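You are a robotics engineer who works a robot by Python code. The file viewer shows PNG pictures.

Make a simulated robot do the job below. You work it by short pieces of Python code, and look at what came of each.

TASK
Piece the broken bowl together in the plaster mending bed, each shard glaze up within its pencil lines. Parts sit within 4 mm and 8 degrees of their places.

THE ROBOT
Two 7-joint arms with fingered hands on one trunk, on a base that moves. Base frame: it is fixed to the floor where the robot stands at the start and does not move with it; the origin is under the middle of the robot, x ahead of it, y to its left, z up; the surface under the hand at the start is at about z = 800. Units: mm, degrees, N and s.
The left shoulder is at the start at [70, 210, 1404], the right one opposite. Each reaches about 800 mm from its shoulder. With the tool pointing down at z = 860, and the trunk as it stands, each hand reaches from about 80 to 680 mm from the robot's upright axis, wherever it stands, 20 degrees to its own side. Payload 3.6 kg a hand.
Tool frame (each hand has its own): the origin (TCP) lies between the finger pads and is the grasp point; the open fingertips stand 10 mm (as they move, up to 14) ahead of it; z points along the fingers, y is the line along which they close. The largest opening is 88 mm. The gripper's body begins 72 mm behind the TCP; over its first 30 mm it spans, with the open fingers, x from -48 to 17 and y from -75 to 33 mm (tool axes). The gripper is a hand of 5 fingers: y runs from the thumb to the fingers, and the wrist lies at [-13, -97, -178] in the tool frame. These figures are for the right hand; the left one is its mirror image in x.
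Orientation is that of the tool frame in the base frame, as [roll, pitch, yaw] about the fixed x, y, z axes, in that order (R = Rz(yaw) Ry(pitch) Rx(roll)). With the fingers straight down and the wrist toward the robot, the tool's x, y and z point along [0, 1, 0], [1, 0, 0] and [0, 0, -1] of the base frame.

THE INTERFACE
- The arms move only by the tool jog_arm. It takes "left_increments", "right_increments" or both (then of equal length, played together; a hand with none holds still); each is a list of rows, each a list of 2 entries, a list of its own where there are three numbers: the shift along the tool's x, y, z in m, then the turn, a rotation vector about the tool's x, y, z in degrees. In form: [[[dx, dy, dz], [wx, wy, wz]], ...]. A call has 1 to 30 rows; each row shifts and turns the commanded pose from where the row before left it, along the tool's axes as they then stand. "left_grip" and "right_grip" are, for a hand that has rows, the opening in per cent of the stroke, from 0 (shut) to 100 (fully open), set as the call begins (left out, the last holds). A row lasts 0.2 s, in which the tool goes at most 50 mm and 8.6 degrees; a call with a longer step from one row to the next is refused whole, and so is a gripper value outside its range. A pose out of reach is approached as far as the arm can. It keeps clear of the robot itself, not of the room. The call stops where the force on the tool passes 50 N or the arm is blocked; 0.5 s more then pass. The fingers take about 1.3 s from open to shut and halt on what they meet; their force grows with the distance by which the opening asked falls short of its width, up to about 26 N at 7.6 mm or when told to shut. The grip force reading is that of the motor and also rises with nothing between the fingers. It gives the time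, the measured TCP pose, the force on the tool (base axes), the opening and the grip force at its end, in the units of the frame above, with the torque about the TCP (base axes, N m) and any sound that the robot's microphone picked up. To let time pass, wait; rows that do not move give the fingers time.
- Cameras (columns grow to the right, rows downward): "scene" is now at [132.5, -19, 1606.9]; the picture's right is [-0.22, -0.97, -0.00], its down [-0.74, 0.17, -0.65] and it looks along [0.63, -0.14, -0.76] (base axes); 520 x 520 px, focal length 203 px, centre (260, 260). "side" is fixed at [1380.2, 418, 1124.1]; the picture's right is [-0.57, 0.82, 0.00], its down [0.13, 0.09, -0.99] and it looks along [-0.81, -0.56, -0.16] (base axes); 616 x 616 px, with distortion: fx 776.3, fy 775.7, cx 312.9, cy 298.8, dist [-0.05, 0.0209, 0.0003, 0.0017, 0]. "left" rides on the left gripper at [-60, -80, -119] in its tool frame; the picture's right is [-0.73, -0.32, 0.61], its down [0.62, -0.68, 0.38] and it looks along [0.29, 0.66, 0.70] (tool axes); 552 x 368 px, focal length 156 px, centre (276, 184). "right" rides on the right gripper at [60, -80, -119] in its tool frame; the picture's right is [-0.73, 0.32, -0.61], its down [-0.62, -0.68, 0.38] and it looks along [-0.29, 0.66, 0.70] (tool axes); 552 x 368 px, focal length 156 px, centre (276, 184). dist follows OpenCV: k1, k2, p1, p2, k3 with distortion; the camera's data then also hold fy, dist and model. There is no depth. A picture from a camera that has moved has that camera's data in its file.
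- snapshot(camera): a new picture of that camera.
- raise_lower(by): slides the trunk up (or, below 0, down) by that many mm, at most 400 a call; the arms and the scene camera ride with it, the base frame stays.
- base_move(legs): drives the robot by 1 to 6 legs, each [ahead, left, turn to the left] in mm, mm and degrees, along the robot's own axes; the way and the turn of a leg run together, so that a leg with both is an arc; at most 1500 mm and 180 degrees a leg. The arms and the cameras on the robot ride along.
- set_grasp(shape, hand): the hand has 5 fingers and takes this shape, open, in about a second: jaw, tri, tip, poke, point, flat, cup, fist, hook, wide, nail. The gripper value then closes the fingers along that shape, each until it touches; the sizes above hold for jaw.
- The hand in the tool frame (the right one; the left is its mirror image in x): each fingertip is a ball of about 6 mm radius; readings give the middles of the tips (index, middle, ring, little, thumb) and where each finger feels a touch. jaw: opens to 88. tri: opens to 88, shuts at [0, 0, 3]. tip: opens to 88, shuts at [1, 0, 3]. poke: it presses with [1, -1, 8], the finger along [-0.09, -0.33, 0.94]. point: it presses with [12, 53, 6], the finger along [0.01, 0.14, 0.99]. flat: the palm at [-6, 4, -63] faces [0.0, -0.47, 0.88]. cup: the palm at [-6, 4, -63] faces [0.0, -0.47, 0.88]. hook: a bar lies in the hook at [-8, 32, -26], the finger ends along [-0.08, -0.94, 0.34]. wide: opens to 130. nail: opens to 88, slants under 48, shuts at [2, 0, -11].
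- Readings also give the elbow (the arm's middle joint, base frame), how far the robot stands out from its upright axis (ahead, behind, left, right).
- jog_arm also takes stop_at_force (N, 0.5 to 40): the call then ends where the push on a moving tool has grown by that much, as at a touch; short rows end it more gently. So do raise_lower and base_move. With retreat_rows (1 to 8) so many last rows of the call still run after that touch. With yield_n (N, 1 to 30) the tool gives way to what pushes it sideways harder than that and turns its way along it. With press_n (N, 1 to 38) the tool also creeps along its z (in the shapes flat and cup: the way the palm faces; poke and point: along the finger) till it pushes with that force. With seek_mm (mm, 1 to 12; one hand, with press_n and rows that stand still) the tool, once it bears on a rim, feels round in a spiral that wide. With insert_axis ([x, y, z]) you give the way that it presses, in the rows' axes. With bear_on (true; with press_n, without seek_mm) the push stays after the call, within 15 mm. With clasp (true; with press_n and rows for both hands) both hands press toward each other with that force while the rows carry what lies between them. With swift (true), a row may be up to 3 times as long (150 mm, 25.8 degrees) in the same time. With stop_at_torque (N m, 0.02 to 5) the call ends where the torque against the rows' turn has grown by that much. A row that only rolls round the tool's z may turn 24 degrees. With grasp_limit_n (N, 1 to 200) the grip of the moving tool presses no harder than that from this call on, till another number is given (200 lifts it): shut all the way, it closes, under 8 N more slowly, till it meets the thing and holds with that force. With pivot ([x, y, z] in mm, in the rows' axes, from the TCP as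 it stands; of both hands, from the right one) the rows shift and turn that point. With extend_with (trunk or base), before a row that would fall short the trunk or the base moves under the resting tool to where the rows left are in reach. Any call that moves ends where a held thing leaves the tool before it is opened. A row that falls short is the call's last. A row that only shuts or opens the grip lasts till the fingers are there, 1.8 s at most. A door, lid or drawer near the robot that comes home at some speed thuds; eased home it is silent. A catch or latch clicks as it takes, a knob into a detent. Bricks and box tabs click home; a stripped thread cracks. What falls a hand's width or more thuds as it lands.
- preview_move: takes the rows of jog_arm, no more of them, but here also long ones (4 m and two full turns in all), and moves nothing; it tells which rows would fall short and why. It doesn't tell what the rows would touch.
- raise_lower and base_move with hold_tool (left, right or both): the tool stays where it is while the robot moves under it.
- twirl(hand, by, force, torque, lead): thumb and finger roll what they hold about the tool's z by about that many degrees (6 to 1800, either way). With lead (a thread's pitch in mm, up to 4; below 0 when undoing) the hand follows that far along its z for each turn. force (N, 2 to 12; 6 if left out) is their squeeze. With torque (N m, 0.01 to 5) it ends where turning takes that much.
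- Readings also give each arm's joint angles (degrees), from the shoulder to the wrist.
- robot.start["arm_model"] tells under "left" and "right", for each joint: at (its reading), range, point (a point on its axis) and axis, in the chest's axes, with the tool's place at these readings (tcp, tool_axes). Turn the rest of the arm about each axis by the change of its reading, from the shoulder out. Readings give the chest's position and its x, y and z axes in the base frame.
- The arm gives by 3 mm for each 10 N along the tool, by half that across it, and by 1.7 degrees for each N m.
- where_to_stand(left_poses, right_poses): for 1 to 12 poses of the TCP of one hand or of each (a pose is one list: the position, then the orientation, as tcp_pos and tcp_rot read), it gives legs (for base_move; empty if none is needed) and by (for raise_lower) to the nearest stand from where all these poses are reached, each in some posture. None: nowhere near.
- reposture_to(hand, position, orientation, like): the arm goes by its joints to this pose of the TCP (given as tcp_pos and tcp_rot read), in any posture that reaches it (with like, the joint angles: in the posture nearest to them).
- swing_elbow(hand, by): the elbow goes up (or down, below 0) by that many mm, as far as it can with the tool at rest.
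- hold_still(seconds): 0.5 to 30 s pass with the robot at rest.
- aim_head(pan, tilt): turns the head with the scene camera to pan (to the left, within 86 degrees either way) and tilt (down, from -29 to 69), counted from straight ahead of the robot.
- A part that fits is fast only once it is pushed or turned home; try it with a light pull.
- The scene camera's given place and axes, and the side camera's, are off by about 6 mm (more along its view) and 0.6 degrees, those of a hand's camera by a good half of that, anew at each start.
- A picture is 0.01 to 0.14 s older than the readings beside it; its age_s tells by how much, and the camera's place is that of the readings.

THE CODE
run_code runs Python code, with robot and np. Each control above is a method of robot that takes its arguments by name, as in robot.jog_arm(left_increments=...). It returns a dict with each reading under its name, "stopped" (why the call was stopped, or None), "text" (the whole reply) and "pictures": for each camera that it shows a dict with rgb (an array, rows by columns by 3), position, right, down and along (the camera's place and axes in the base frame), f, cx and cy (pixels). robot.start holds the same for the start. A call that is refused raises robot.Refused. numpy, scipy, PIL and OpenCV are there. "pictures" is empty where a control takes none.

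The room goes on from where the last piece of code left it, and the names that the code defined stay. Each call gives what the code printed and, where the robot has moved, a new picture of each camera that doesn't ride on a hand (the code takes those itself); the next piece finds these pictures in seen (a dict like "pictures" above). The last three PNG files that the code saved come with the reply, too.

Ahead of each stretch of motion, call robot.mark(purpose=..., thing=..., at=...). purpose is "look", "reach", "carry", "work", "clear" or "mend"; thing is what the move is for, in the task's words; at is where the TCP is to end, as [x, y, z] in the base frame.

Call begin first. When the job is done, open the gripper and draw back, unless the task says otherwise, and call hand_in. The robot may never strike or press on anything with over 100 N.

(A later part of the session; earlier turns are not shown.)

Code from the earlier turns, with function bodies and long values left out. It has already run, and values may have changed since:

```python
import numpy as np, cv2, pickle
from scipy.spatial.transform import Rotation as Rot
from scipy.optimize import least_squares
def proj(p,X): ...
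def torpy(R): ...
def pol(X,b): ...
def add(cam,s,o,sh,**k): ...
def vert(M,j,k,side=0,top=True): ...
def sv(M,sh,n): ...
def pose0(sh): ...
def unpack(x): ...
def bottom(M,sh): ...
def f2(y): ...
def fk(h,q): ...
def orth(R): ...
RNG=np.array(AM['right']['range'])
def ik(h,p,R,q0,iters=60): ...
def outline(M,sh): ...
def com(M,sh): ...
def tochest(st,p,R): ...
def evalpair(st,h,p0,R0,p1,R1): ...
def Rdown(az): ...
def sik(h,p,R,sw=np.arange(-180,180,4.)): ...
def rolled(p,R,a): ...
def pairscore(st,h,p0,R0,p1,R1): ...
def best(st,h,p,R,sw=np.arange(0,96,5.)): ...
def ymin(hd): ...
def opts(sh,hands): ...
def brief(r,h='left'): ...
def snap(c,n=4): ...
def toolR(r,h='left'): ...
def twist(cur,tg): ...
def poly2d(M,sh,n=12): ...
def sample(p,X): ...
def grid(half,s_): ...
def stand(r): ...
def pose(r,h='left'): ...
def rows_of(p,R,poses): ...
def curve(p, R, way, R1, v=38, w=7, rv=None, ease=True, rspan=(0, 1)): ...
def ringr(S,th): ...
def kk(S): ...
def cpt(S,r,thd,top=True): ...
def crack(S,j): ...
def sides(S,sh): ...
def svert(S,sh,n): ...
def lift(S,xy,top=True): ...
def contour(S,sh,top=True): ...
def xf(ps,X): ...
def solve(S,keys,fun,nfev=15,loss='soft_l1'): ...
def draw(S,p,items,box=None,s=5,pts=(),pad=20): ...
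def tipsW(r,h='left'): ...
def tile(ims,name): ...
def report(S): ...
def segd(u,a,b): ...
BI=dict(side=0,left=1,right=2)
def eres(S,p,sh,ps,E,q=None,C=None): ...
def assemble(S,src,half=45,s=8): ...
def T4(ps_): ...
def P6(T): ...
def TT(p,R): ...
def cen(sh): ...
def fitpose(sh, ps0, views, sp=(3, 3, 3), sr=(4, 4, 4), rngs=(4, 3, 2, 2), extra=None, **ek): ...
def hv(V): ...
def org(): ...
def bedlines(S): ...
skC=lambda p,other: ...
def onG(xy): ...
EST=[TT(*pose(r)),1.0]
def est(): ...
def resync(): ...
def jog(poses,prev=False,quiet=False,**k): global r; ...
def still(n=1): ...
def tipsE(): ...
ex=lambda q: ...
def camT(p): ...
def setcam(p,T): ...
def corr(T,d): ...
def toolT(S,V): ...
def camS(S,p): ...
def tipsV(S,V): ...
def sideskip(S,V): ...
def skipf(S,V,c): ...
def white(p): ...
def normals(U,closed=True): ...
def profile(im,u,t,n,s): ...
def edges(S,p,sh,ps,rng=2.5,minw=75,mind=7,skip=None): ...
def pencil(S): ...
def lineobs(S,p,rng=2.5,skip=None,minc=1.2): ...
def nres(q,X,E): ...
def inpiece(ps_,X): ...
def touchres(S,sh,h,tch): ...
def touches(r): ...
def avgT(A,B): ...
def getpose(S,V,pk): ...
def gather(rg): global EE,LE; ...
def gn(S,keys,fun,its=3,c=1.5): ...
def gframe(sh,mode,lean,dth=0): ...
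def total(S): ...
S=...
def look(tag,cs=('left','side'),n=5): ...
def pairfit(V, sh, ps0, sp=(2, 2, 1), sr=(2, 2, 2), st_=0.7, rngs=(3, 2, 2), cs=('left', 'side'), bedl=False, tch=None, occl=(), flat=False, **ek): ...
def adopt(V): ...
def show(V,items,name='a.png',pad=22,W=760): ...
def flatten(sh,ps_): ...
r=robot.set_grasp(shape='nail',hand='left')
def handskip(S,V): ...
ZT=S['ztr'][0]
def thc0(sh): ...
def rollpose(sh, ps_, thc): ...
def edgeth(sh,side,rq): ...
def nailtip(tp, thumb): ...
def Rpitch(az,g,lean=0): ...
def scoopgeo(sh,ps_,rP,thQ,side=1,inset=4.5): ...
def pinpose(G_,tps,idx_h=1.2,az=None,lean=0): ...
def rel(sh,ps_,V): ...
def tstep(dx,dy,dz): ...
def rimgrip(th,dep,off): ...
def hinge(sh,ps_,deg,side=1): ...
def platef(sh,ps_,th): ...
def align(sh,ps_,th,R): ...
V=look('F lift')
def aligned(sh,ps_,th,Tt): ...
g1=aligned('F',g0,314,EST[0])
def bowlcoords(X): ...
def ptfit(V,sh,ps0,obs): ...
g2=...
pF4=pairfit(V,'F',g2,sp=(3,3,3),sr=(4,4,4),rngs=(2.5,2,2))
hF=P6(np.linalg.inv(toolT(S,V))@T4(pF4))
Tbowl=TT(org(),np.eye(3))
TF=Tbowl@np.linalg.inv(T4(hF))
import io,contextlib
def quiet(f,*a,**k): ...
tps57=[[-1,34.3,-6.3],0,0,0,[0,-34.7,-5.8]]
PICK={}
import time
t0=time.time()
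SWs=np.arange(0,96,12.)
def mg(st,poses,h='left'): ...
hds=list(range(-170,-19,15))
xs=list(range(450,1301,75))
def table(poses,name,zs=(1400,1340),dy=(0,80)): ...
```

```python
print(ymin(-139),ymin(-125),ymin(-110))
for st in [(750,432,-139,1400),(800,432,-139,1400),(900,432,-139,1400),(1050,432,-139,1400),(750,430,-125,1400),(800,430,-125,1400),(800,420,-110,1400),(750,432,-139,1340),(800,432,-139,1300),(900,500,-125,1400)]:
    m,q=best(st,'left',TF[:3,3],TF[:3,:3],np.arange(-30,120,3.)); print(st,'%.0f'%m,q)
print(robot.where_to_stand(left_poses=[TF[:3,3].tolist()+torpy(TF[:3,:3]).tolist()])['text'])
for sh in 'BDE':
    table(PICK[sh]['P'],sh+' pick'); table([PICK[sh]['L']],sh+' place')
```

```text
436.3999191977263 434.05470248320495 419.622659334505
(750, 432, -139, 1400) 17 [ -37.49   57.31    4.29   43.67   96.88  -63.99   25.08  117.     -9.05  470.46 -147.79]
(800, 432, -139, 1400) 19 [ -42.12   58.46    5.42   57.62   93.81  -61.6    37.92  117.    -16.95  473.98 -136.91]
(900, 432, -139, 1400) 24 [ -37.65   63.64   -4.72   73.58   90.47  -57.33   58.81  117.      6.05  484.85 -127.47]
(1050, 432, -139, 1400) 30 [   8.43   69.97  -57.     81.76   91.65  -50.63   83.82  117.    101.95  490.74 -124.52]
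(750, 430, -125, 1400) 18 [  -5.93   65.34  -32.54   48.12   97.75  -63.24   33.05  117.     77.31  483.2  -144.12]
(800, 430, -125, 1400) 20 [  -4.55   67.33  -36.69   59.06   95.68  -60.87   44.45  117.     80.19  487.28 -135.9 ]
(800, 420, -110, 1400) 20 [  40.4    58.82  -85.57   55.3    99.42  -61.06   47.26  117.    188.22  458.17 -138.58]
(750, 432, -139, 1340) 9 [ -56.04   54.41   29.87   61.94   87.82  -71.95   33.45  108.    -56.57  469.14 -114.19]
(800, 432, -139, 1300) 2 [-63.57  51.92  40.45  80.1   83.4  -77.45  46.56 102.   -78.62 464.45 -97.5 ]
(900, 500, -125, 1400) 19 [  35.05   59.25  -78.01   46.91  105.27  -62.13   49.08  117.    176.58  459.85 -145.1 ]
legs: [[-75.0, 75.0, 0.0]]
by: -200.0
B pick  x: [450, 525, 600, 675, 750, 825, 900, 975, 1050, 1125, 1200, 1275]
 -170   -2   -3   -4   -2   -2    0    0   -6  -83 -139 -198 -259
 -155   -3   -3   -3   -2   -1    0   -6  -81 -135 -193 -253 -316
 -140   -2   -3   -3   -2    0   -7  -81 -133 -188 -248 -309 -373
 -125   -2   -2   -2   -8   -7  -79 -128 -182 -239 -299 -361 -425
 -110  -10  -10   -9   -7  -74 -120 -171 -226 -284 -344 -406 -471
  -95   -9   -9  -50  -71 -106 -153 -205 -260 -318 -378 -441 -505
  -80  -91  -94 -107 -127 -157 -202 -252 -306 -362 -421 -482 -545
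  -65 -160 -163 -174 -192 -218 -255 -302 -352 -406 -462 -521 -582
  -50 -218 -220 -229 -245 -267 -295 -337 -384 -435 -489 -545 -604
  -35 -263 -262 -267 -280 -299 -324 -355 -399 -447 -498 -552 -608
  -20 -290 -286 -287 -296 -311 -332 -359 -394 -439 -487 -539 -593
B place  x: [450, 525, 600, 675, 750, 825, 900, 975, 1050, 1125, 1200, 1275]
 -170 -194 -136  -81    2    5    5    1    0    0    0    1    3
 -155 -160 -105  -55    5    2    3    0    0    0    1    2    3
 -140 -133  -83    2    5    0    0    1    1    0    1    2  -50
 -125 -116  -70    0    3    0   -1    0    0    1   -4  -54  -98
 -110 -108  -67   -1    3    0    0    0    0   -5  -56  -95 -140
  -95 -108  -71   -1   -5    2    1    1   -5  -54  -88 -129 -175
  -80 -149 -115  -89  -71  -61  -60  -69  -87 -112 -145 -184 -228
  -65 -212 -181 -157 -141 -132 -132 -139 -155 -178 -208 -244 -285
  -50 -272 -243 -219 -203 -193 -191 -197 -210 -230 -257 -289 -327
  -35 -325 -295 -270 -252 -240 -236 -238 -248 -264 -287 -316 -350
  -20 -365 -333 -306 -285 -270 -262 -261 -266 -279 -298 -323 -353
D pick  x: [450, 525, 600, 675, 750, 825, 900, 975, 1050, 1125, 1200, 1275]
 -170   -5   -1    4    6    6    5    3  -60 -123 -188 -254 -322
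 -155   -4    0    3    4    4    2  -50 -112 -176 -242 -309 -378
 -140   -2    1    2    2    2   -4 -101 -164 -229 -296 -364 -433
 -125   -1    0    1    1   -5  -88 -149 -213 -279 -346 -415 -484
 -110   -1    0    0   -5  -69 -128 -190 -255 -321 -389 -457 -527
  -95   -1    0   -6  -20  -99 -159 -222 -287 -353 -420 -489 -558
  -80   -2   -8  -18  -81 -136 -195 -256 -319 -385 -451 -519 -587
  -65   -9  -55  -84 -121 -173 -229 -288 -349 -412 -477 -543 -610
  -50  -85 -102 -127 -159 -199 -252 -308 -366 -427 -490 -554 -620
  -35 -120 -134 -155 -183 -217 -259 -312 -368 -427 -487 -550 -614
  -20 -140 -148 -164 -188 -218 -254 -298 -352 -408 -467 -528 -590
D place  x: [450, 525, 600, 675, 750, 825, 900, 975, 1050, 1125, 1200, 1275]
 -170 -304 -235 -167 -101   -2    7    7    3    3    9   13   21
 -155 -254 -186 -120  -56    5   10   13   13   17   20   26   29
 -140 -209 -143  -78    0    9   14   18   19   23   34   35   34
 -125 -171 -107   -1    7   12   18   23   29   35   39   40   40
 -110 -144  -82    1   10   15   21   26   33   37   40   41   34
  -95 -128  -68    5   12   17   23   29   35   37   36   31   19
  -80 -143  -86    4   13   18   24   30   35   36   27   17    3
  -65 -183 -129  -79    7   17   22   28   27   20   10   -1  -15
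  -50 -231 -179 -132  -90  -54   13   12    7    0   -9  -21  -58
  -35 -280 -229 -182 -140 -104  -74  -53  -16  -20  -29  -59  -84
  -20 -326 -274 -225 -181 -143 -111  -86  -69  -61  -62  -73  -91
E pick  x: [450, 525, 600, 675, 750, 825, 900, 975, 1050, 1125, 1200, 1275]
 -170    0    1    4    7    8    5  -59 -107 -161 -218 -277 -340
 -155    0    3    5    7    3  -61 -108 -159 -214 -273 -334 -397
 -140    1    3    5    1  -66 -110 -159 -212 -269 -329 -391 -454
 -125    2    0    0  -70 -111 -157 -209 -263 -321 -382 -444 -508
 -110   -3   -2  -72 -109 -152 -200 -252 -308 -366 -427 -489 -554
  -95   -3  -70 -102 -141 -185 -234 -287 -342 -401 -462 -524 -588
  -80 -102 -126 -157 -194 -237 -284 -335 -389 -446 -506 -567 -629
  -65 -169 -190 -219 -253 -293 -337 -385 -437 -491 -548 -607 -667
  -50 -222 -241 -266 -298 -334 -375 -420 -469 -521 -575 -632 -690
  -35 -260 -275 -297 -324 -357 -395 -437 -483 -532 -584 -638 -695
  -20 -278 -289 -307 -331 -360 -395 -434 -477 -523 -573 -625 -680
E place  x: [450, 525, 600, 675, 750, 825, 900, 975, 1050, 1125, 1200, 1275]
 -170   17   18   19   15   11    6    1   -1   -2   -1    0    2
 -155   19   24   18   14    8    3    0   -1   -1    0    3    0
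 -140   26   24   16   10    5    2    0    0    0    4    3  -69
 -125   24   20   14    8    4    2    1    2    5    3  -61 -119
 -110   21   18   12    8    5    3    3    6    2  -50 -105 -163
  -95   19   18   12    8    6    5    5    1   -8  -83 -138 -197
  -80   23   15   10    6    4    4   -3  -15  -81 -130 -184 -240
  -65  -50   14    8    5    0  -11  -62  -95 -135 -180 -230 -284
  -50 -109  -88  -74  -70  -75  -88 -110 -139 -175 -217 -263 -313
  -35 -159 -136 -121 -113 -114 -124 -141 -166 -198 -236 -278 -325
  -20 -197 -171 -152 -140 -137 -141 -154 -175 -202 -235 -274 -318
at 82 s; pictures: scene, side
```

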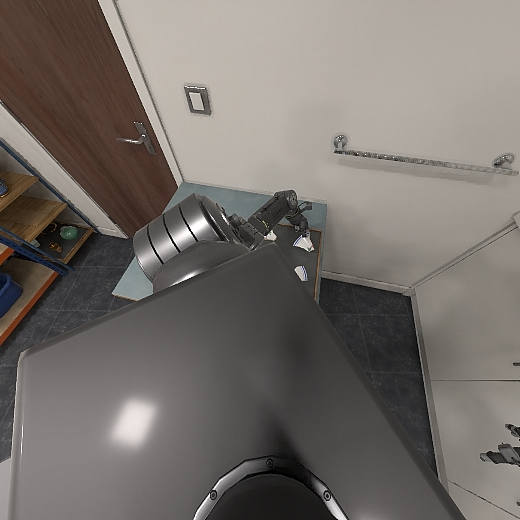

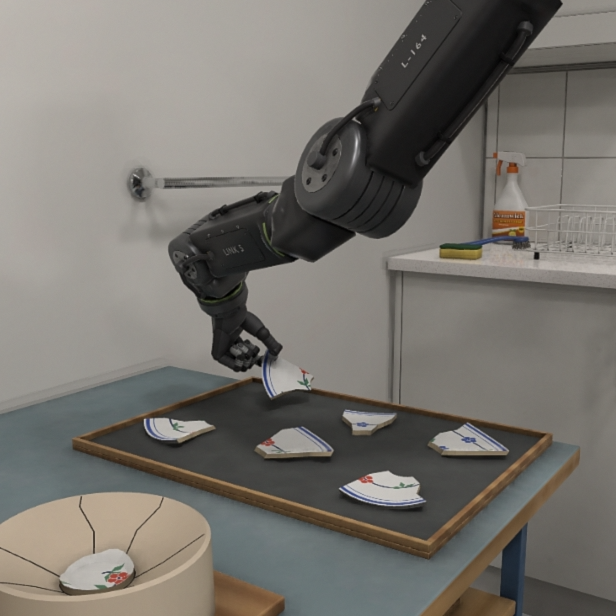

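```python
def virt(st,p_,R_):
    c=stand(r); pc,Rc_=tochest(st,p_,R_); Rz=Rot.from_euler('z',c[2],degrees=True).as_matrix(); return Rz@pc+np.array([c[0],c[1],c[3]]),Rz@Rc_
def vprev(st,poses):
    t=jog([virt(st,*x) for x in poses],prev=True); return t.split('left fingertips')[0].strip()[:420]
q,m=sik('left',*tochest(stand(r),*pose(r)),np.arange(-30,130,2.)); i=np.abs(q[:,:7]-r['left_joint angles']).sum(1).argmin(); print(q[i],r['left_joint angles'])
up=lambda x,h:(x[0]+[0,0,h],x[1])
Fp=(TF[:3,3],TF[:3,:3])
def carry(a,b,n=4,h=50):
    rv=Rot.from_matrix(b[1]@a[1].T).as_rotvec()
    return [(a[0]+(b[0]-a[0])*k/n+[0,0,h],Rot.from_rotvec(rv*k/n).as_matrix()@a[1]) for k in range(0,n+1)]+[b]
for st in [(750,436,-139,1400),(800,436,-139,1400),(750,436,-139,1360),(800,436,-139,1360),(750,434,-125,1400)]:
    c=stand(r); Rz=Rot.from_euler('z',st[2]-c[2],degrees=True).as_matrix(); p,R=est()
    p0=Rz@(p-[c[0],c[1],c[3]])+[st[0],st[1],st[3]]; R0=Rz@R
    s1=carry((p0,R0),Fp); print(st,'F place:',vprev(st,s1))
    for sh in 'CA':
        s2=s1+carry(Fp,PICK[sh]['P'][0]); print('   ',sh,'pick1:',vprev(st,s2))
        s3=s2+[PICK[sh]['P'][1]]; print('   ',sh,'pick2:',vprev(st,s3))
        s4=s3+carry(PICK[sh]['P'][1],PICK[sh]['L']); print('   ',sh,'place:',vprev(st,s4))
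```

```text
[  18.67   28.7    15.11   49.25   51.08  -67.23   16.12   26.    179.25  365.22 -241.96] [18.5, 28.7, 15.8, 49.7, 50.7, -67.6, 16.0]
(750, 436, -139, 1400) F place: every row is in reach
    C pick1: every row is in reach
    C pick2: every row is in reach
    C place: every row is in reach
    A pick1: left hand would fall short: row 11, 12 (row 11: joint 6, 7 at its end (1 is at the shoulder); short by 57.0 mm and 8.0 degrees; another posture of the arm reaches the last pose; with extend_with the robot looks for a place from which the rows are in reach)
    A pick2: left hand would fall short: row 11, 12, 13 (row 11: joint 6, 7 at its end (1 is at the shoulder); short by 57.0 mm and 8.0 degrees; another posture of the arm reaches the last pose; with extend_with the robot looks for a place from which the rows are in reach)
    A place: left hand would fall short: row 11, 12, 13, 16, 17, 18, 19 (row 11: joint 6, 7 at its end (1 is at the shoulder); short by 57.0 mm and 8.0 degrees; another posture of the arm reaches the last pose; with extend_with the robot looks for a place from which the rows are in reach)
(800, 436, -139, 1400) F place: every row is in reach
    C pick1: every row is in reach
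    C pick2: every row is in reach
    C place: every row is in reach
    A pick1: left hand would fall short: row 11, 12 (row 11: joint 6, 7 at its end (1 is at the shoulder); short by 69.0 mm and 9.0 degrees; the last pose is in reach with the trunk moved by -100.0 mm; with extend_with the robot looks for a place from which the rows are in reach)
    A pick2: left hand would fall short: row 11, 12, 13 (row 11: joint 6, 7 at its end (1 is at the shoulder); short by 69.0 mm and 9.0 degrees; another posture of the arm reaches the last pose; with extend_with the robot looks for a place from which the rows are in reach)
    A place: left hand would fall short: row 11, 12, 13, 16, 17, 18, 19 (row 11: joint 6, 7 at its end (1 is at the shoulder); short by 69.0 mm and 9.0 degrees; another posture of the arm reaches the last pose; with extend_with the robot looks for a place from which the rows are in reach)
(750, 436, -139, 1360) F place: every row is in reach
    C pick1: every row is in reach
    C pick2: every row is in reach
    C place: every row is in reach
    A pick1: left hand would fall short: row 11, 12 (row 11: joint 6, 7 at its end (1 is at the shoulder); short by 68.0 mm and 9.0 degrees; no clear posture reaches the last pose from here; it does with the base 100.0 mm ahead and 0.0 to the left; it does with the tool turned by [10.0, 12.0, 0.0] degrees about the base axes; with extend_with the robot looks for a place from which the rows are in reach)
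    A pick2: left hand would fall short: row 11, 12, 13 (row 11: joint 6, 7 at its end (1 is at the shoulder); short by 68.0 mm and 9.0 degrees; another posture of the arm reaches the last pose; with extend_with the robot looks for a place from which the rows are in reach)
    A place: left hand would fall short: row 11, 12, 13, 16, 17, 18, 19 (row 11: joint 6, 7 at its end (1 is at the shoulder); short by 68.0 mm and 9.0 degrees; another posture of the arm reaches the last pose; with extend_with the robot looks for a place from which the rows are in reach)
(800, 436, -139, 1360) F place: every row is in reach
    C pick1: every row is in reach
    C pick2: every row is in reach
    C place: every row is in reach
    A pick1: left hand would fall short: row 11, 12 (row 11: joint 6, 7 at its end (1 is at the shoulder); short by 81.0 mm and 11.0 degrees; the last pose is in reach with the trunk moved by -50.0 mm; with extend_with the robot looks for a place from which the rows are in reach)
    A pick2: left hand would fall short: row 11, 12, 13 (row 11: joint 6, 7 at its end (1 is at the shoulder); short by 81.0 mm and 11.0 degrees; another posture of the arm reaches the last pose; with extend_with the robot looks for a place from which the rows are in reach)
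    A place: left hand would fall short: row 11, 12, 13, 16, 17, 18, 19 (row 11: joint 6, 7 at its end (1 is at the shoulder); short by 81.0 mm and 11.0 degrees; another posture of the arm reaches the last pose; with extend_with the robot looks for a place from which the rows are in reach)
(750, 434, -125, 1400) F place: every row is in reach
    C pick1: every row is in reach
    C pick2: left hand would fall short: row 13 (row 13: the arm is stretched; short by 7.0 mm and 12.0 degrees; the last pose is in reach with the trunk moved by -100.0 mm; with extend_with the robot looks for a place from which the rows are in reach)
    C place: left hand would fall short: row 13 (row 13: the arm is stretched; short by 7.0 mm and 12.0 degrees; another posture of the arm reaches the last pose; with extend_with the robot looks for a place from which the rows are in reach)
    A pick1: left hand would fall short: row 11, 12 (row 11: joint 6, 7 at its end (1 is at the shoulder); short by 54.0 mm and 7.0 degrees; another posture of the arm reaches the last pose; with extend_with the robot looks for a place from which the rows are in reach)
    A pick2: left hand would fall short: row 11, 12, 13 (row 11: joint 6, 7 at its end (1 is at the shoulder); short by 54.0 mm and 7.0 degrees; another posture of the arm reaches the last pose; with extend_with the robot looks for a place from which the rows are in reach)
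    A place: left hand would fall short: row 11, 12, 13, 16, 17, 18, 19 (row 11: joint 6, 7 at its end (1 is at the shoulder); short by 54.0 mm and 7.0 degrees; another posture of the arm reaches the last pose; with extend_with the robot looks for a place from which the rows are in reach)
at 82 s; pictures: scene, side
```

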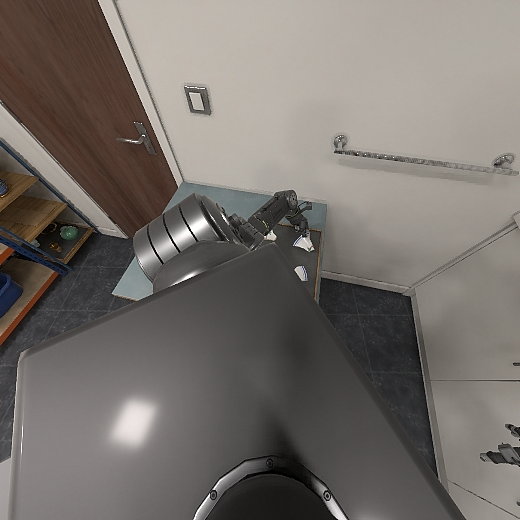

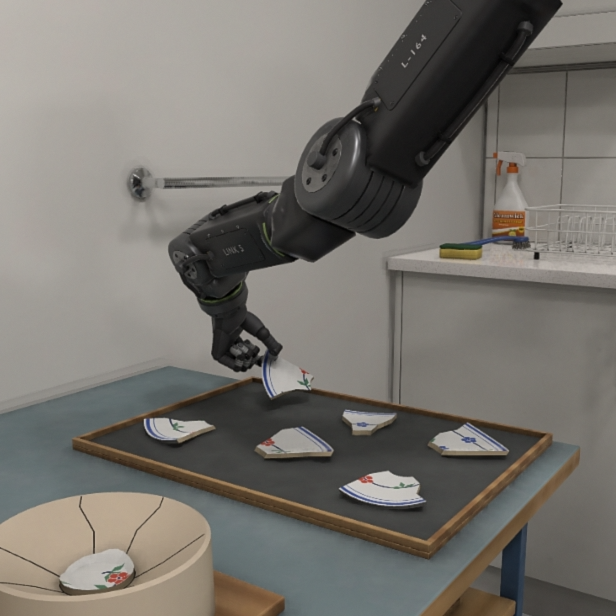

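```python
import re
def short(t): 
    if t.startswith('every'): return 'ok'
    return t.replace('left hand would fall short: ','').replace(' (1 is at the shoulder)','')[:150]
mid=(np.array([700,-100,920.]),Rpitch(-170,20))
def via(a,b,c,h=50): return carry(a,b,3,h)[:-1]+carry(b,c,3,h)[1:]
for st in [(750,436,-139,1360),(800,436,-139,1360),(650,432,-139,1360),(750,430,-160,1360),(750,430,-160,1400)]:
    c=stand(r); Rz=Rot.from_euler('z',st[2]-c[2],degrees=True).as_matrix(); p,R=est()
    p0=Rz@(p-[c[0],c[1],c[3]])+[st[0],st[1],st[3]]; R0=Rz@R; print(st)
    for sh in 'BDE':
        P_=PICK[sh]; s2=via((p0,R0),mid,P_['P'][0]); print('   ',sh,'pick1:',short(vprev(st,s2)),len(s2))
        s3=s2+[P_['P'][1]]; print('   ',sh,'pick2:',short(vprev(st,s3)),len(s3))
        s4=carry((p0,R0),P_['L']); print('   ',sh,'place:',short(vprev(st,s4)),len(s4))
```

```text
(750, 436, -139, 1360)
    B pick1: ok 8
    B pick2: ok 9
    B place: ok 6
    D pick1: ok 8
    D pick2: ok 9
    D place: ok 6
    E pick1: ok 8
    E pick2: row 9 (row 9: the arm is stretched; short by 5.0 mm and 12.0 degrees; the last pose is in reach with the trunk moved by -150.0 mm; with extend_with th 9
    E place: ok 6
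(800, 436, -139, 1360)
    B pick1: ok 8
    B pick2: ok 9
    B place: ok 6
    D pick1: ok 8
    D pick2: ok 9
    D place: ok 6
    E pick1: ok 8
    E pick2: row 9 (row 9: the arm is stretched; short by 13.0 mm and 24.0 degrees; the last pose is in reach with the trunk moved by -150.0 mm; with extend_with t 9
    E place: ok 6
(650, 432, -139, 1360)
    B pick1: ok 8
    B pick2: ok 9
    B place: ok 6
    D pick1: ok 8
    D pick2: ok 9
    D place: ok 6
    E pick1: ok 8
    E pick2: ok 9
    E place: ok 6
(750, 430, -160, 1360)
    B pick1: ok 8
    B pick2: ok 9
    B place: row 5, 6 (row 5: joint 3, 5 at its end; short by 21.0 mm and 1.0 degrees; another posture of the arm reaches the last pose; with extend_with the robot 6
    D pick1: ok 8
    D pick2: ok 9
    D place: ok 6
    E pick1: ok 8
    E pick2: ok 9
    E place: ok 6
(750, 430, -160, 1400)
    B pick1: ok 8
    B pick2: ok 9
    B place: ok 6
    D pick1: ok 8
    D pick2: ok 9
    D place: ok 6
    E pick1: ok 8
    E pick2: ok 9
    E place: ok 6
at 82 s; pictures: scene, side
```

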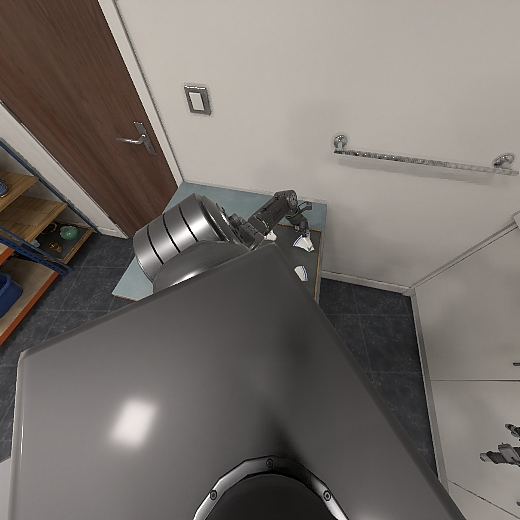

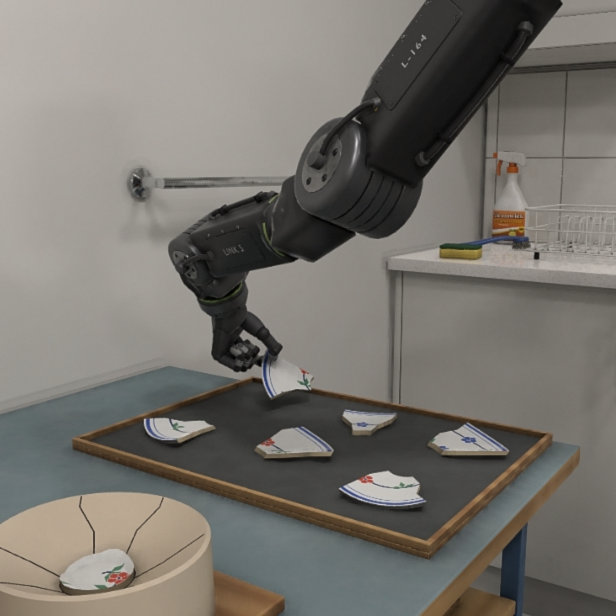

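```python
p,R=est(); rv=Rot.from_matrix(TF[:3,:3]@R.T).as_rotvec(); print(np.degrees(rv),np.degrees(np.linalg.norm(rv)))
R1=Rot.from_rotvec(rv*.35).as_matrix()@R
ps_=curve(p,R,[p+[12,8,35],np.array([720,-150,930.])],R1,v=34,w=6,rspan=(.15,1))
def low(sh,h,ps_): return np.array([xf(P6(TT(*x)@T4(h)),contour(S,sh,False))[:,2].min() for x in ps_])
print(low('F',hF,ps_)); t=jog(ps_,prev=True); print(t[:60])
assert t.startswith('every')
robot.mark(purpose='carry',thing='shard of the bowl to the mending bed',at=TF[:3,3].round().tolist())
jog(ps_)
print(touches(r))
leg=twist(r['robot x, y, heading'],(760,436,-139)); print(leg)
r=robot.base_move(legs=[leg]); brief(r); resync()
```

```text
[ 28.19 -30.49  25.33] 48.64356853872834
[844.99 862.36 873.07 882.68 890.16 895.06 897.56 898.37]
every row is in reach
left fingertips at the last pose, as n
t 84.1 stop None pos [721.2, -148.7, 928.1] rot [-134.7, 17.3, 18.9] F [-0.3, -0.1, -0.6] T [0.01, 0.02, 0.01] w 0.1 ff 11.3
  q [-27.1, 57.2, 16.3, 84.1, 80.3, -66.2, 45.8] tips [-5.1, 2.8, -9.3] [-1.9, -10.9, -12.8] base [651.0, 432.9, -139.0] chest [649.2, 430.1, 1359.3] {'left_touch': [[-1.8, -1.7, -8.0], None, None, None, [-1.1, -5.7, -9.0]]}
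  err [ 1.2  1.3 -1.9] [-0.36 -0.21  0.21] rows 8 meanF None
[[-1.8 -1.7 -8. ]
 [-1.1 -5.7 -9. ]]
[-84.29712723415274, 69.17083446127468, 0.0]
t 86.1 stop None pos [831.3, -146.5, 929.6] rot [-134.5, 17.2, 18.9] F [-0.7, 0.2, -0.2] T [-0.05, -0.01, 0.01] w 0.1 ff 11.0
  q [-27.2, 57.2, 16.4, 84.2, 80.3, -66.3, 45.9] tips [-3.3, 3.3, -9.9] [-1.9, -10.9, -12.8] base [760.9, 435.6, -138.6] chest [758.0, 433.4, 1358.9] {'left_touch': [[-0.9, -0.9, -7.1], None, None, None, [-0.7, -5.8, -8.5]]}
at 86 s; pictures: scene, side
```

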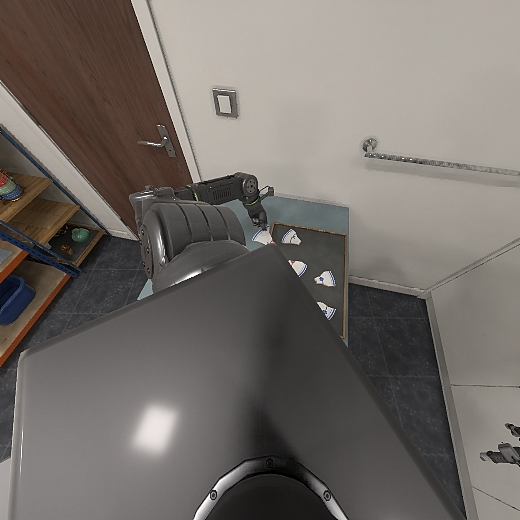

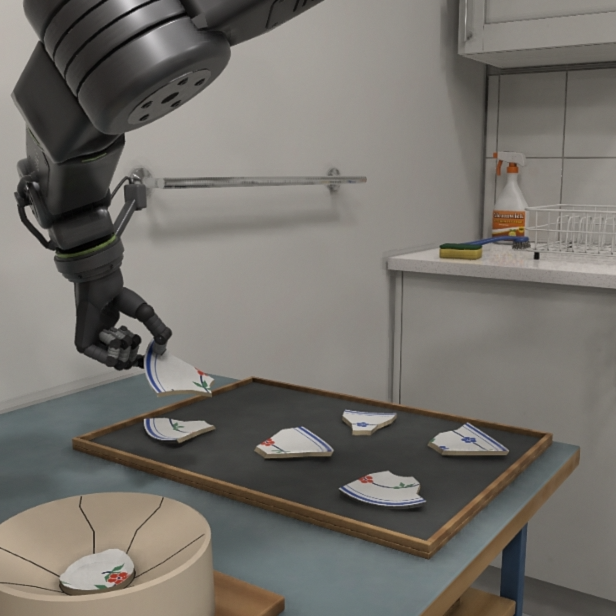

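```python
V=look('F carry'); q=pairfit(V,'F',P6(EST[0]@T4(hF)),sp=(3,3,3),sr=(5,5,5),st_=1.5,rngs=(4,3,2,2)); show(V,[xf(q,contour(S,'F'))],name='a.png')
h2=P6(np.linalg.inv(toolT(S,V))@T4(q))
def dpose(a,b,sh):
    c=cen(sh); return xf(a,c[None])[0]-xf(b,c[None])[0],Rot.from_matrix(T4(a)[:3,:3]@T4(b)[:3,:3].T).as_rotvec(degrees=True)
print(dpose(h2,hF,'F')); print(bowlcoords(inpiece(h2,touches(r)))); print(bowlcoords(inpiece(h2,np.array(r['left_fingertips'])[[0,4]])))
```

```text
fit F shift [-0.36 -0.02 -0.75] turn [-0.8  -0.7   0.07] tool [-0.87  0.42  0.52  0.    0.    0.01] n [39, 45]  rms 0.46
(array([0.7 , 1.2 , 0.37]), array([-0.96,  0.45, -0.13]))
[[316.4   11.95  -0.52  79.62  36.24]
 [316.28  11.     4.48  77.79  41.  ]]
[[314.41   9.33  -4.56  83.97  34.19]
 [314.67   7.54   9.89  77.89  47.41]]
at 86 s; pictures: a.png
```

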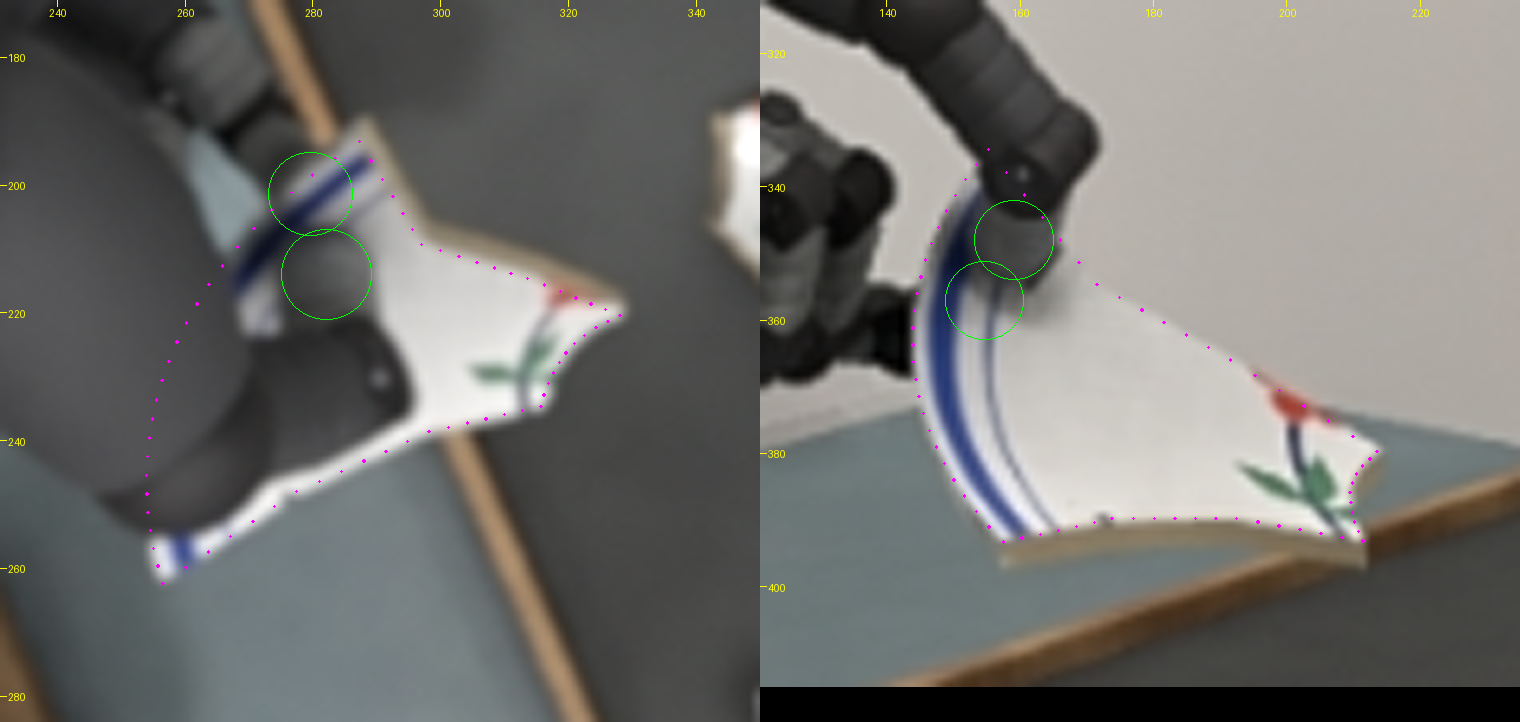

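```python
adopt(V); hF=h2
def uvec(a): return np.array([np.cos(np.radians(a)),np.sin(np.radians(a)),0])
def bedclear(X):
    b=S['bed']; rr=np.hypot(X[:,0]-b[0],X[:,1]-b[1]); zs=np.clip(b[6]+(rr-20)*kk(S),b[6],b[2])
    dz=X[:,2]-zs; return np.where(rr>b[3],np.hypot(rr-b[3],np.maximum(dz,0)),dz).min()
def pathclear(sh,h,ps_): return np.array([bedclear(xf(P6(TT(*x)@T4(h)),contour(S,sh,False))) for x in ps_])
def placeT(sh,h,out=0,upz=0,az=None):
    T=TT(org()+uvec(thc0(sh) if az is None else az)*out+[0,0,upz+out*kk(S)],np.eye(3))@np.linalg.inv(T4(h)); return T[:3,3],T[:3,:3]
p,R=est(); pt,Rt=placeT('F',hF,3,9)
ps_=curve(p,R,[np.array([980,-110,928.]),pt+[-25,-22,28],pt],Rt,v=40,w=6,rspan=(0,.8))
print(pathclear('F',hF,ps_)); t=jog(ps_,prev=True); print(t[:300]); assert t.startswith('every')
robot.mark(purpose='carry',thing='shard of the bowl to the mending bed',at=pt.round().tolist())
jog(ps_)
V=look('F hover'); q=pairfit(V,'F',P6(EST[0]@T4(hF)),sp=(3,3,3),sr=(3,3,3),st_=1.5,rngs=(3,2,2),cs=('left',),bedl=True,occl=('G',))
def showbed(V,items,name='a.png'):
    ims=[]
    for cc in ('left','side'):
        U=proj(camS(S,V[cc]),np.vstack(bedlines(S)[:1]+items[:1])); Hh,Ww=V[cc]['rgb'].shape[:2]; pad=14
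        box=(max(int(U[:,0].min())-pad,0),max(int(U[:,1].min())-pad,0),min(int(U[:,0].max())+pad,Ww),min(int(U[:,1].max())+pad,Hh))
        ims.append(draw(S,V[cc],items+bedlines(S),box,min(900/(box[2]-box[0]),900/(box[3]-box[1])),tipsV(S,V)))
    tile(ims,name)
showbed(V,[xf(q,contour(S,'F')),xf(S['bG'],contour(S,'G'))])
SEAT=np.r_[0,0,0,org()]; print(dpose(q,SEAT,'F'))
```

```text
[114.38  92.71  71.31  57.43  44.52  25.88  20.37  26.5   21.77   9.  ]
every row is in reach
left fingertips at the last pose, as now bent (base frame): [[1112.0, -53.0, 883.0], [1133.0, -72.0, 911.0], [1146.0, -67.0, 919.0], [1156.0, -65.0, 922.0], [1107.0, -48.0, 895.0]]
t 88.7 stop None pos [1108.1, -43.6, 879.9] rot [-126.5, -7.9, 36.6] F [0.8, -0.2, 0.1] T [-0.01, 0.02, 0.01] w 0.1 ff 11.0
  q [-53.3, 55.4, 26.4, 59.2, 89.8, -71.1, 32.2] tips [-3.3, 3.3, -9.9] [-2.1, -9.6, -12.5] base [760.8, 435.6, -138.6] chest [759.3, 433.2, 1360.0] {'left_touch': [[-1.1, -1.1, -8.4], None, None, None, [-1.3, -5.9, -8.2]]}
  err [ 1.39 -0.5  -0.3 ] [-0.35  0.14  0.14] rows 10 meanF None
fit F shift [-2.39  1.88 -0.96] turn [-0.56 -0.38  0.91] tool [-2.21  2.09  0.24 -0.    0.   -0.01] n [29] (34, [47]) rms 0.47
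(array([ 1.96, -0.25,  8.73]), array([-0.83, -0.31,  1.01]))
at 89 s; pictures: scene, side, a.png
```

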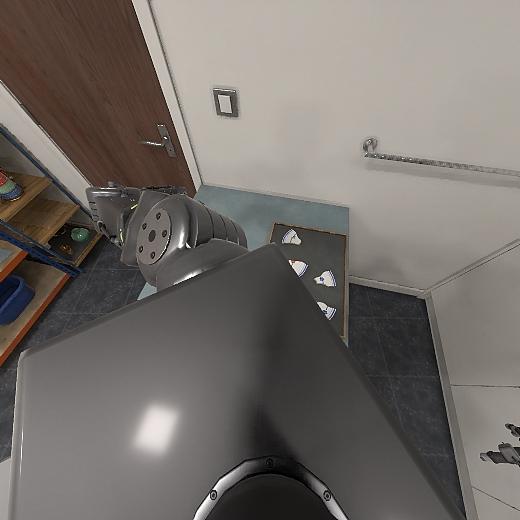

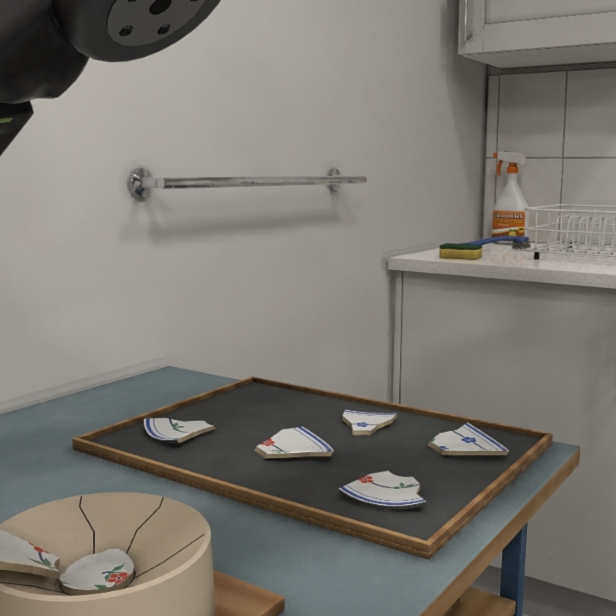

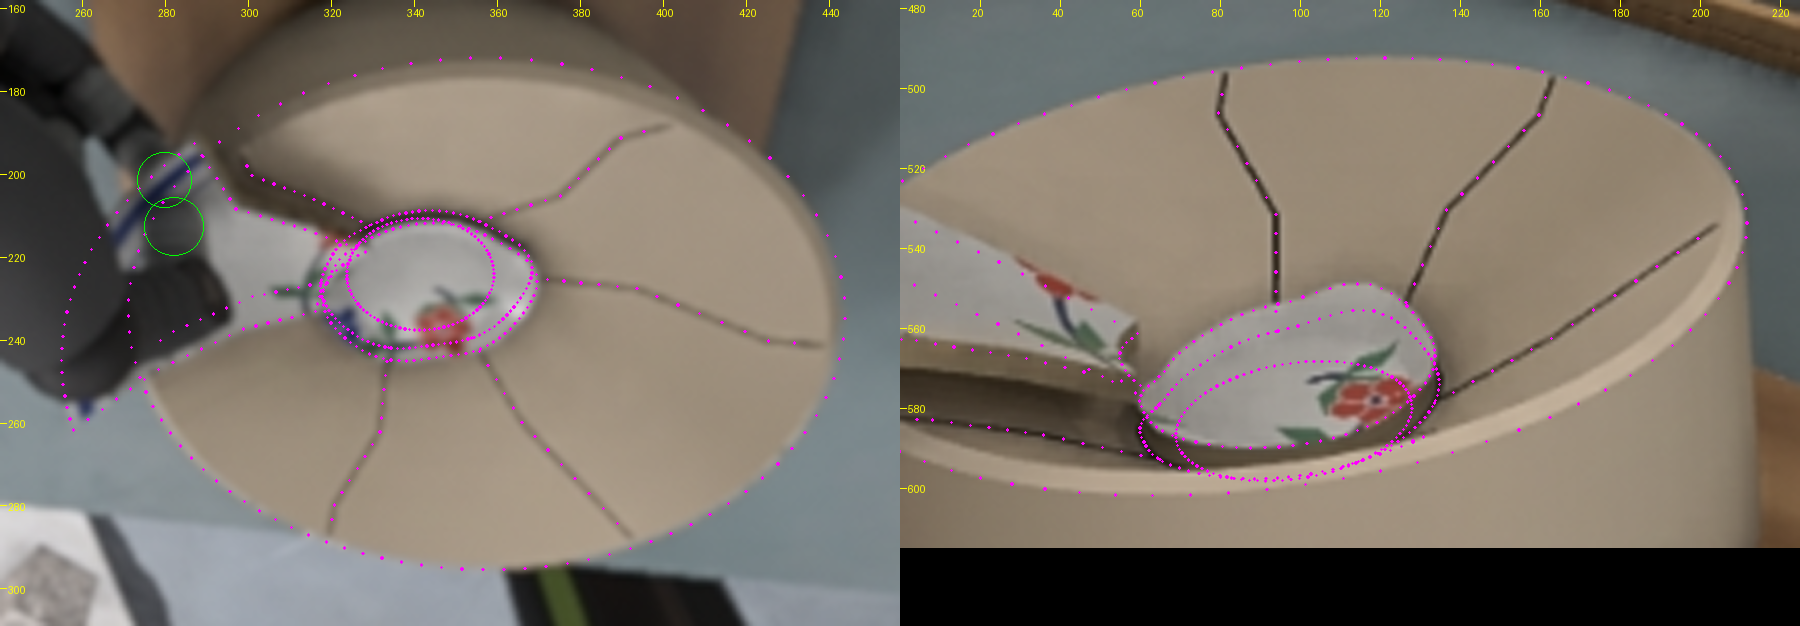

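```python
def handfit(V,sh,h0,sp=(1,1,1),sr=(2,2,2),st_=1.5,rngs=(3,2,2),cs=('left','side'),occl=('G',),obs=(),bedl=True,minw=60,d0=None):
    # unknowns: the piece's seat in the hand (about the pinch) and this view's tool pose
    H0=T4(h0); c=np.array([-1,-3,-9.]); C=contour(S,sh); d=np.zeros(12) if d0 is None else d0.copy(); S2=dict(S); PX=np.vstack(pencil(S))
    def mk(d):
        R=Rot.from_rotvec(np.radians(d[3:6])).as_matrix(); S2[V['id']]=d[6:]; H=TT(c+d[:3]-R@c,R)@H0; return P6(toolT(S2,V)@H),P6(H)
    def polyskip(p,items,m):
        pgs=[proj(camS(S2,p),X).astype(np.float32) for X in items]; return lambda u:any(cv2.pointPolygonTest(pg,(float(u[0]),float(u[1])),True)>-m for pg in pgs)
    OC=[xf(S['b'+k],contour(S,k)) for k in occl]
    for rg in rngs:
        q,_=mk(d); Es=[]
        for cc in cs:
            s1=skipf(S2,V,cc); s4=polyskip(V[cc],OC,2)
            Es.append(edges(S2,V[cc],sh,q,rg,skip=lambda i,u:s1(i,u) or s4(u),minw=minw,mind=5))
        s1=skipf(S2,V,'left'); s2=polyskip(V['left'],[xf(q,C),xf(q,contour(S,sh,False))]+OC,6)
        LEn=lineobs(S2,V['left'],rg,lambda i,u:s1(i,u) or s2(u)) if bedl else np.zeros((0,5))
        OE=[]
        for j,k in enumerate(occl):
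            s3=polyskip(V['left'],[xf(q,C),xf(q,contour(S,sh,False))]+OC[:j]+OC[j+1:],3)
            OE.append(edges(S2,V['left'],k,S['b'+k],rg,skip=lambda i,u:s1(i,u) or s3(u)))
        def fn(d):
            q,h=mk(d); X=xf(q,C); o=[d/np.r_[sp,sr,[st_]*3,[.2]*3]]; cm={cc:camS(S2,V[cc]) for cc in set(cs)|{'left'}}
            for cc,E in zip(cs,Es): o.append((nres(cm[cc],X,E)+S['bias'][BI[cc]])/.7)
            o.append(nres(cm['left'],PX,LEn)/.5)
            for Xo,E in zip(OC,OE): o.append((nres(cm['left'],Xo,E)+S['bias'][1]*.5)/1.)
            for cc,n,uv in obs: o.append((proj(cm[cc],xf(q,svert(S,sh,n)[None]))[0]-np.array(uv))/.4)
            return np.concatenate(o)
        s_=least_squares(fn,d,loss='cauchy',f_scale=1.5); d=s_.x
    q,h=mk(d); S[V['id']]=d[6:].copy()
    print('fit',sh,'inhand',d[:3],d[3:6],'tool',d[6:],'n',[len(E) for E in Es],len(LEn),[len(e) for e in OE],'rms %.2f'%np.sqrt(np.mean(s_.fun**2)))
    e,w=dpose(q,SEAT,sh); u=uvec(thc0(sh)); print('  to seat: radial %.1f tang %.1f over-surface %.1f'%(e@u,e@np.cross([0,0,1],u),e[2]-kk(S)*(e@u)),'turn',w)
    return q,h
q,h=handfit(V,'F',hF,rngs=(4,3,2))
showbed(V,[xf(q,contour(S,'F')),xf(q,contour(S,'F',False)),xf(S['bG'],contour(S,'G'))])
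p=dict(V['left']); p['rgb']=p['rgb']*1.5; draw(S,p,[xf(q,contour(S,'F'))],(240,175,350,275),9).save('b.png')
```

```text
fit F inhand [-0.4   0.33 -0.42] [-0.38 -1.4   0.2 ] tool [-2.03  1.79  0.79 -0.05  0.    0.03] n [23, 25] 34 [46] rms 0.43
  to seat: radial 2.1 tang -0.2 over-surface 8.6 turn [-1.33  0.55  1.08]
at 89 s; pictures: a.png, b.png
```

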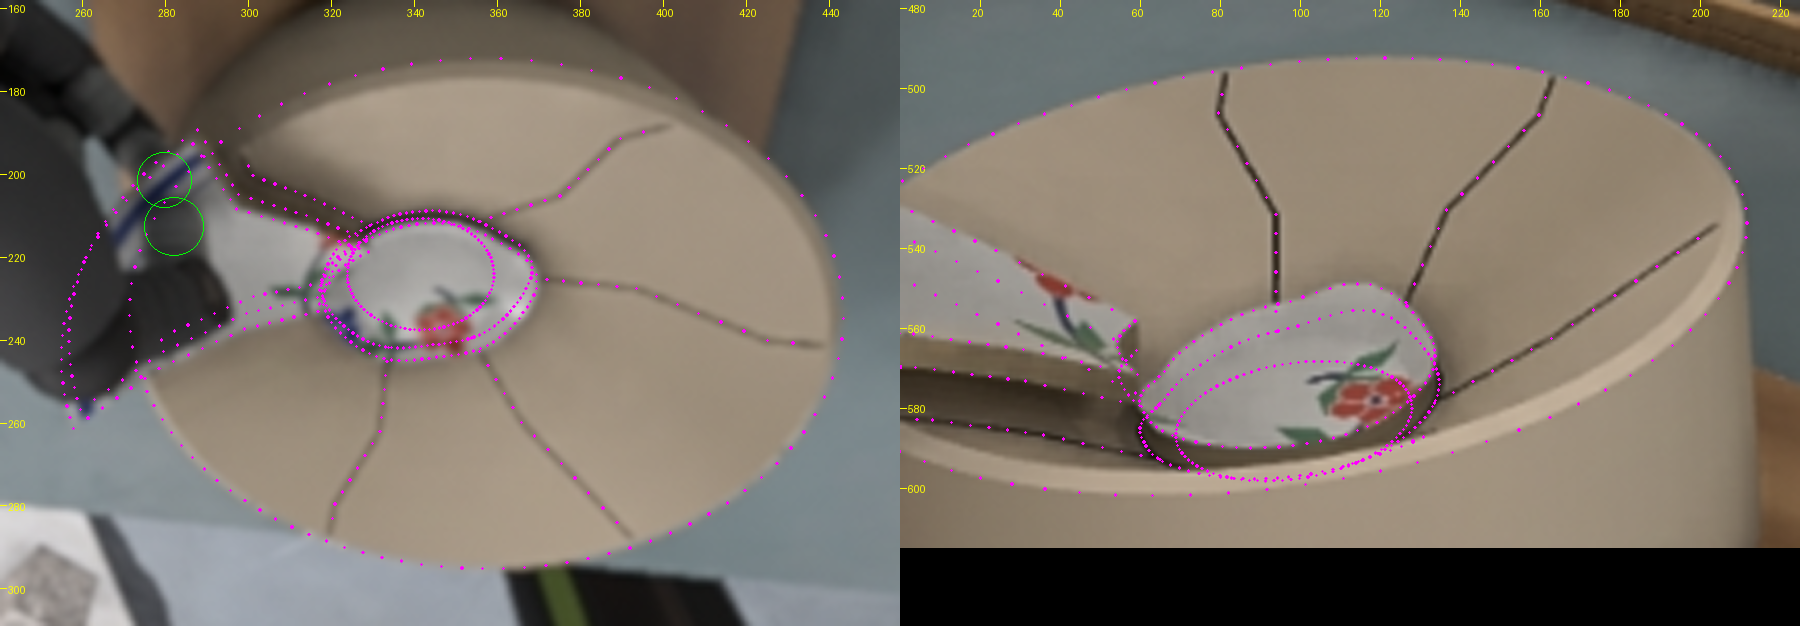

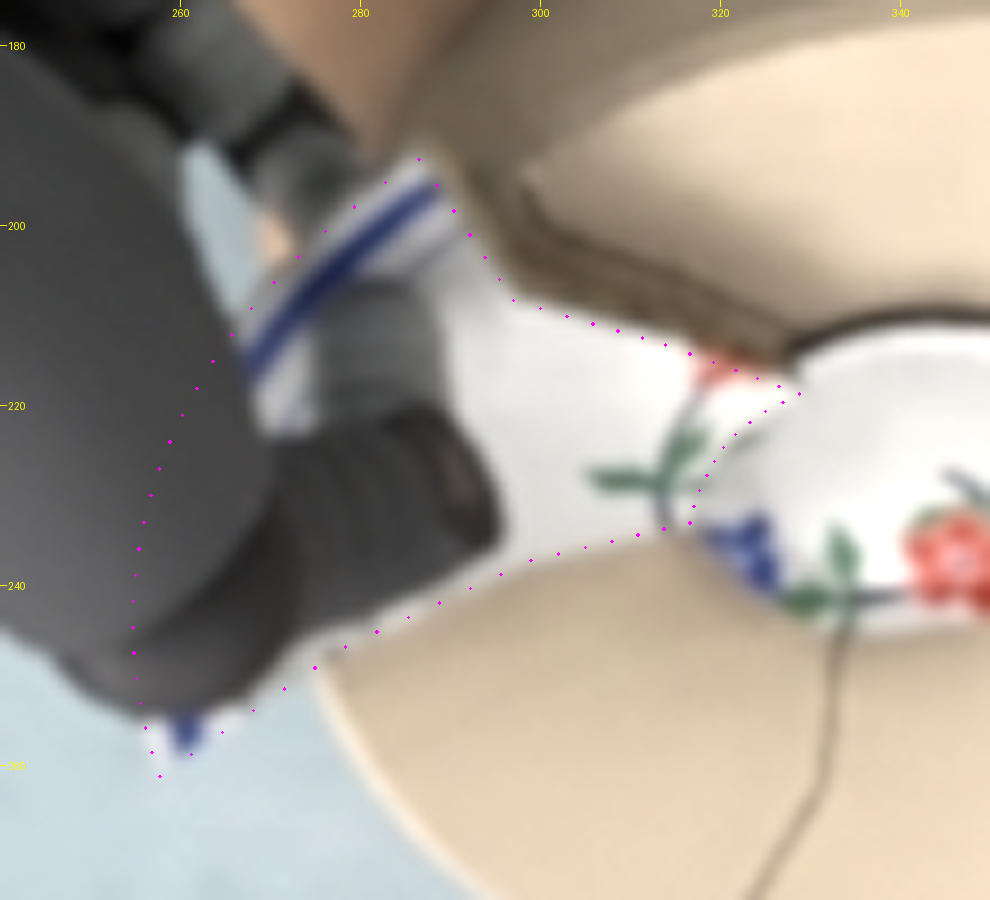

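```python
adopt(V); hF=h
p,R=est(); pt,Rt=placeT('F',hF,1.3,-0.3)
ps_=curve(p,R,[pt+[0,0,3],pt],Rt,v=2.6,w=2,rspan=(0,.6))
robot.mark(purpose='carry',thing='shard of the bowl (set it within its pencil lines)',at=pt.round().tolist())
jog(ps_+[ps_[-1]]*2,stop_at_force=2.5)
V=look('F down'); q,h=handfit(V,'F',hF,st_=1.,rngs=(3,2,2))
showbed(V,[xf(q,contour(S,'F')),xf(S['bG'],contour(S,'G'))])
```

```text
t 90.3 stop None pos [1107.9, -41.4, 870.2] rot [-125.7, -9.6, 35.0] F [-0.3, 0.2, 0.2] T [0.0, 0.02, 0.0] w 0.1 ff 11.2
  q [-49.1, 55.9, 22.3, 56.1, 88.6, -71.7, 31.2] tips [-3.3, 3.3, -9.9] [-2.1, -9.6, -12.5] base [760.8, 435.6, -138.6] chest [759.1, 433.4, 1360.0] {'left_touch': [[-1.8, -0.8, -7.9], None, None, None, [-0.7, -6.1, -7.9]]}
  err [2.52 0.1  0.18] [ 0.28 -0.28 -0.4 ] rows 7 meanF [0.04, -0.57, 0.04]
fit F inhand [-0.04  0.05 -0.26] [ 0.45 -0.05 -0.15] tool [-0.89  1.29 -0.14 -0.03 -0.06  0.1 ] n [28, 25] 35 [49] rms 0.48
  to seat: radial 1.6 tang 1.5 over-surface -0.2 turn [ 0.66 -0.17  0.06]
at 90 s; pictures: scene, side, a.png
```

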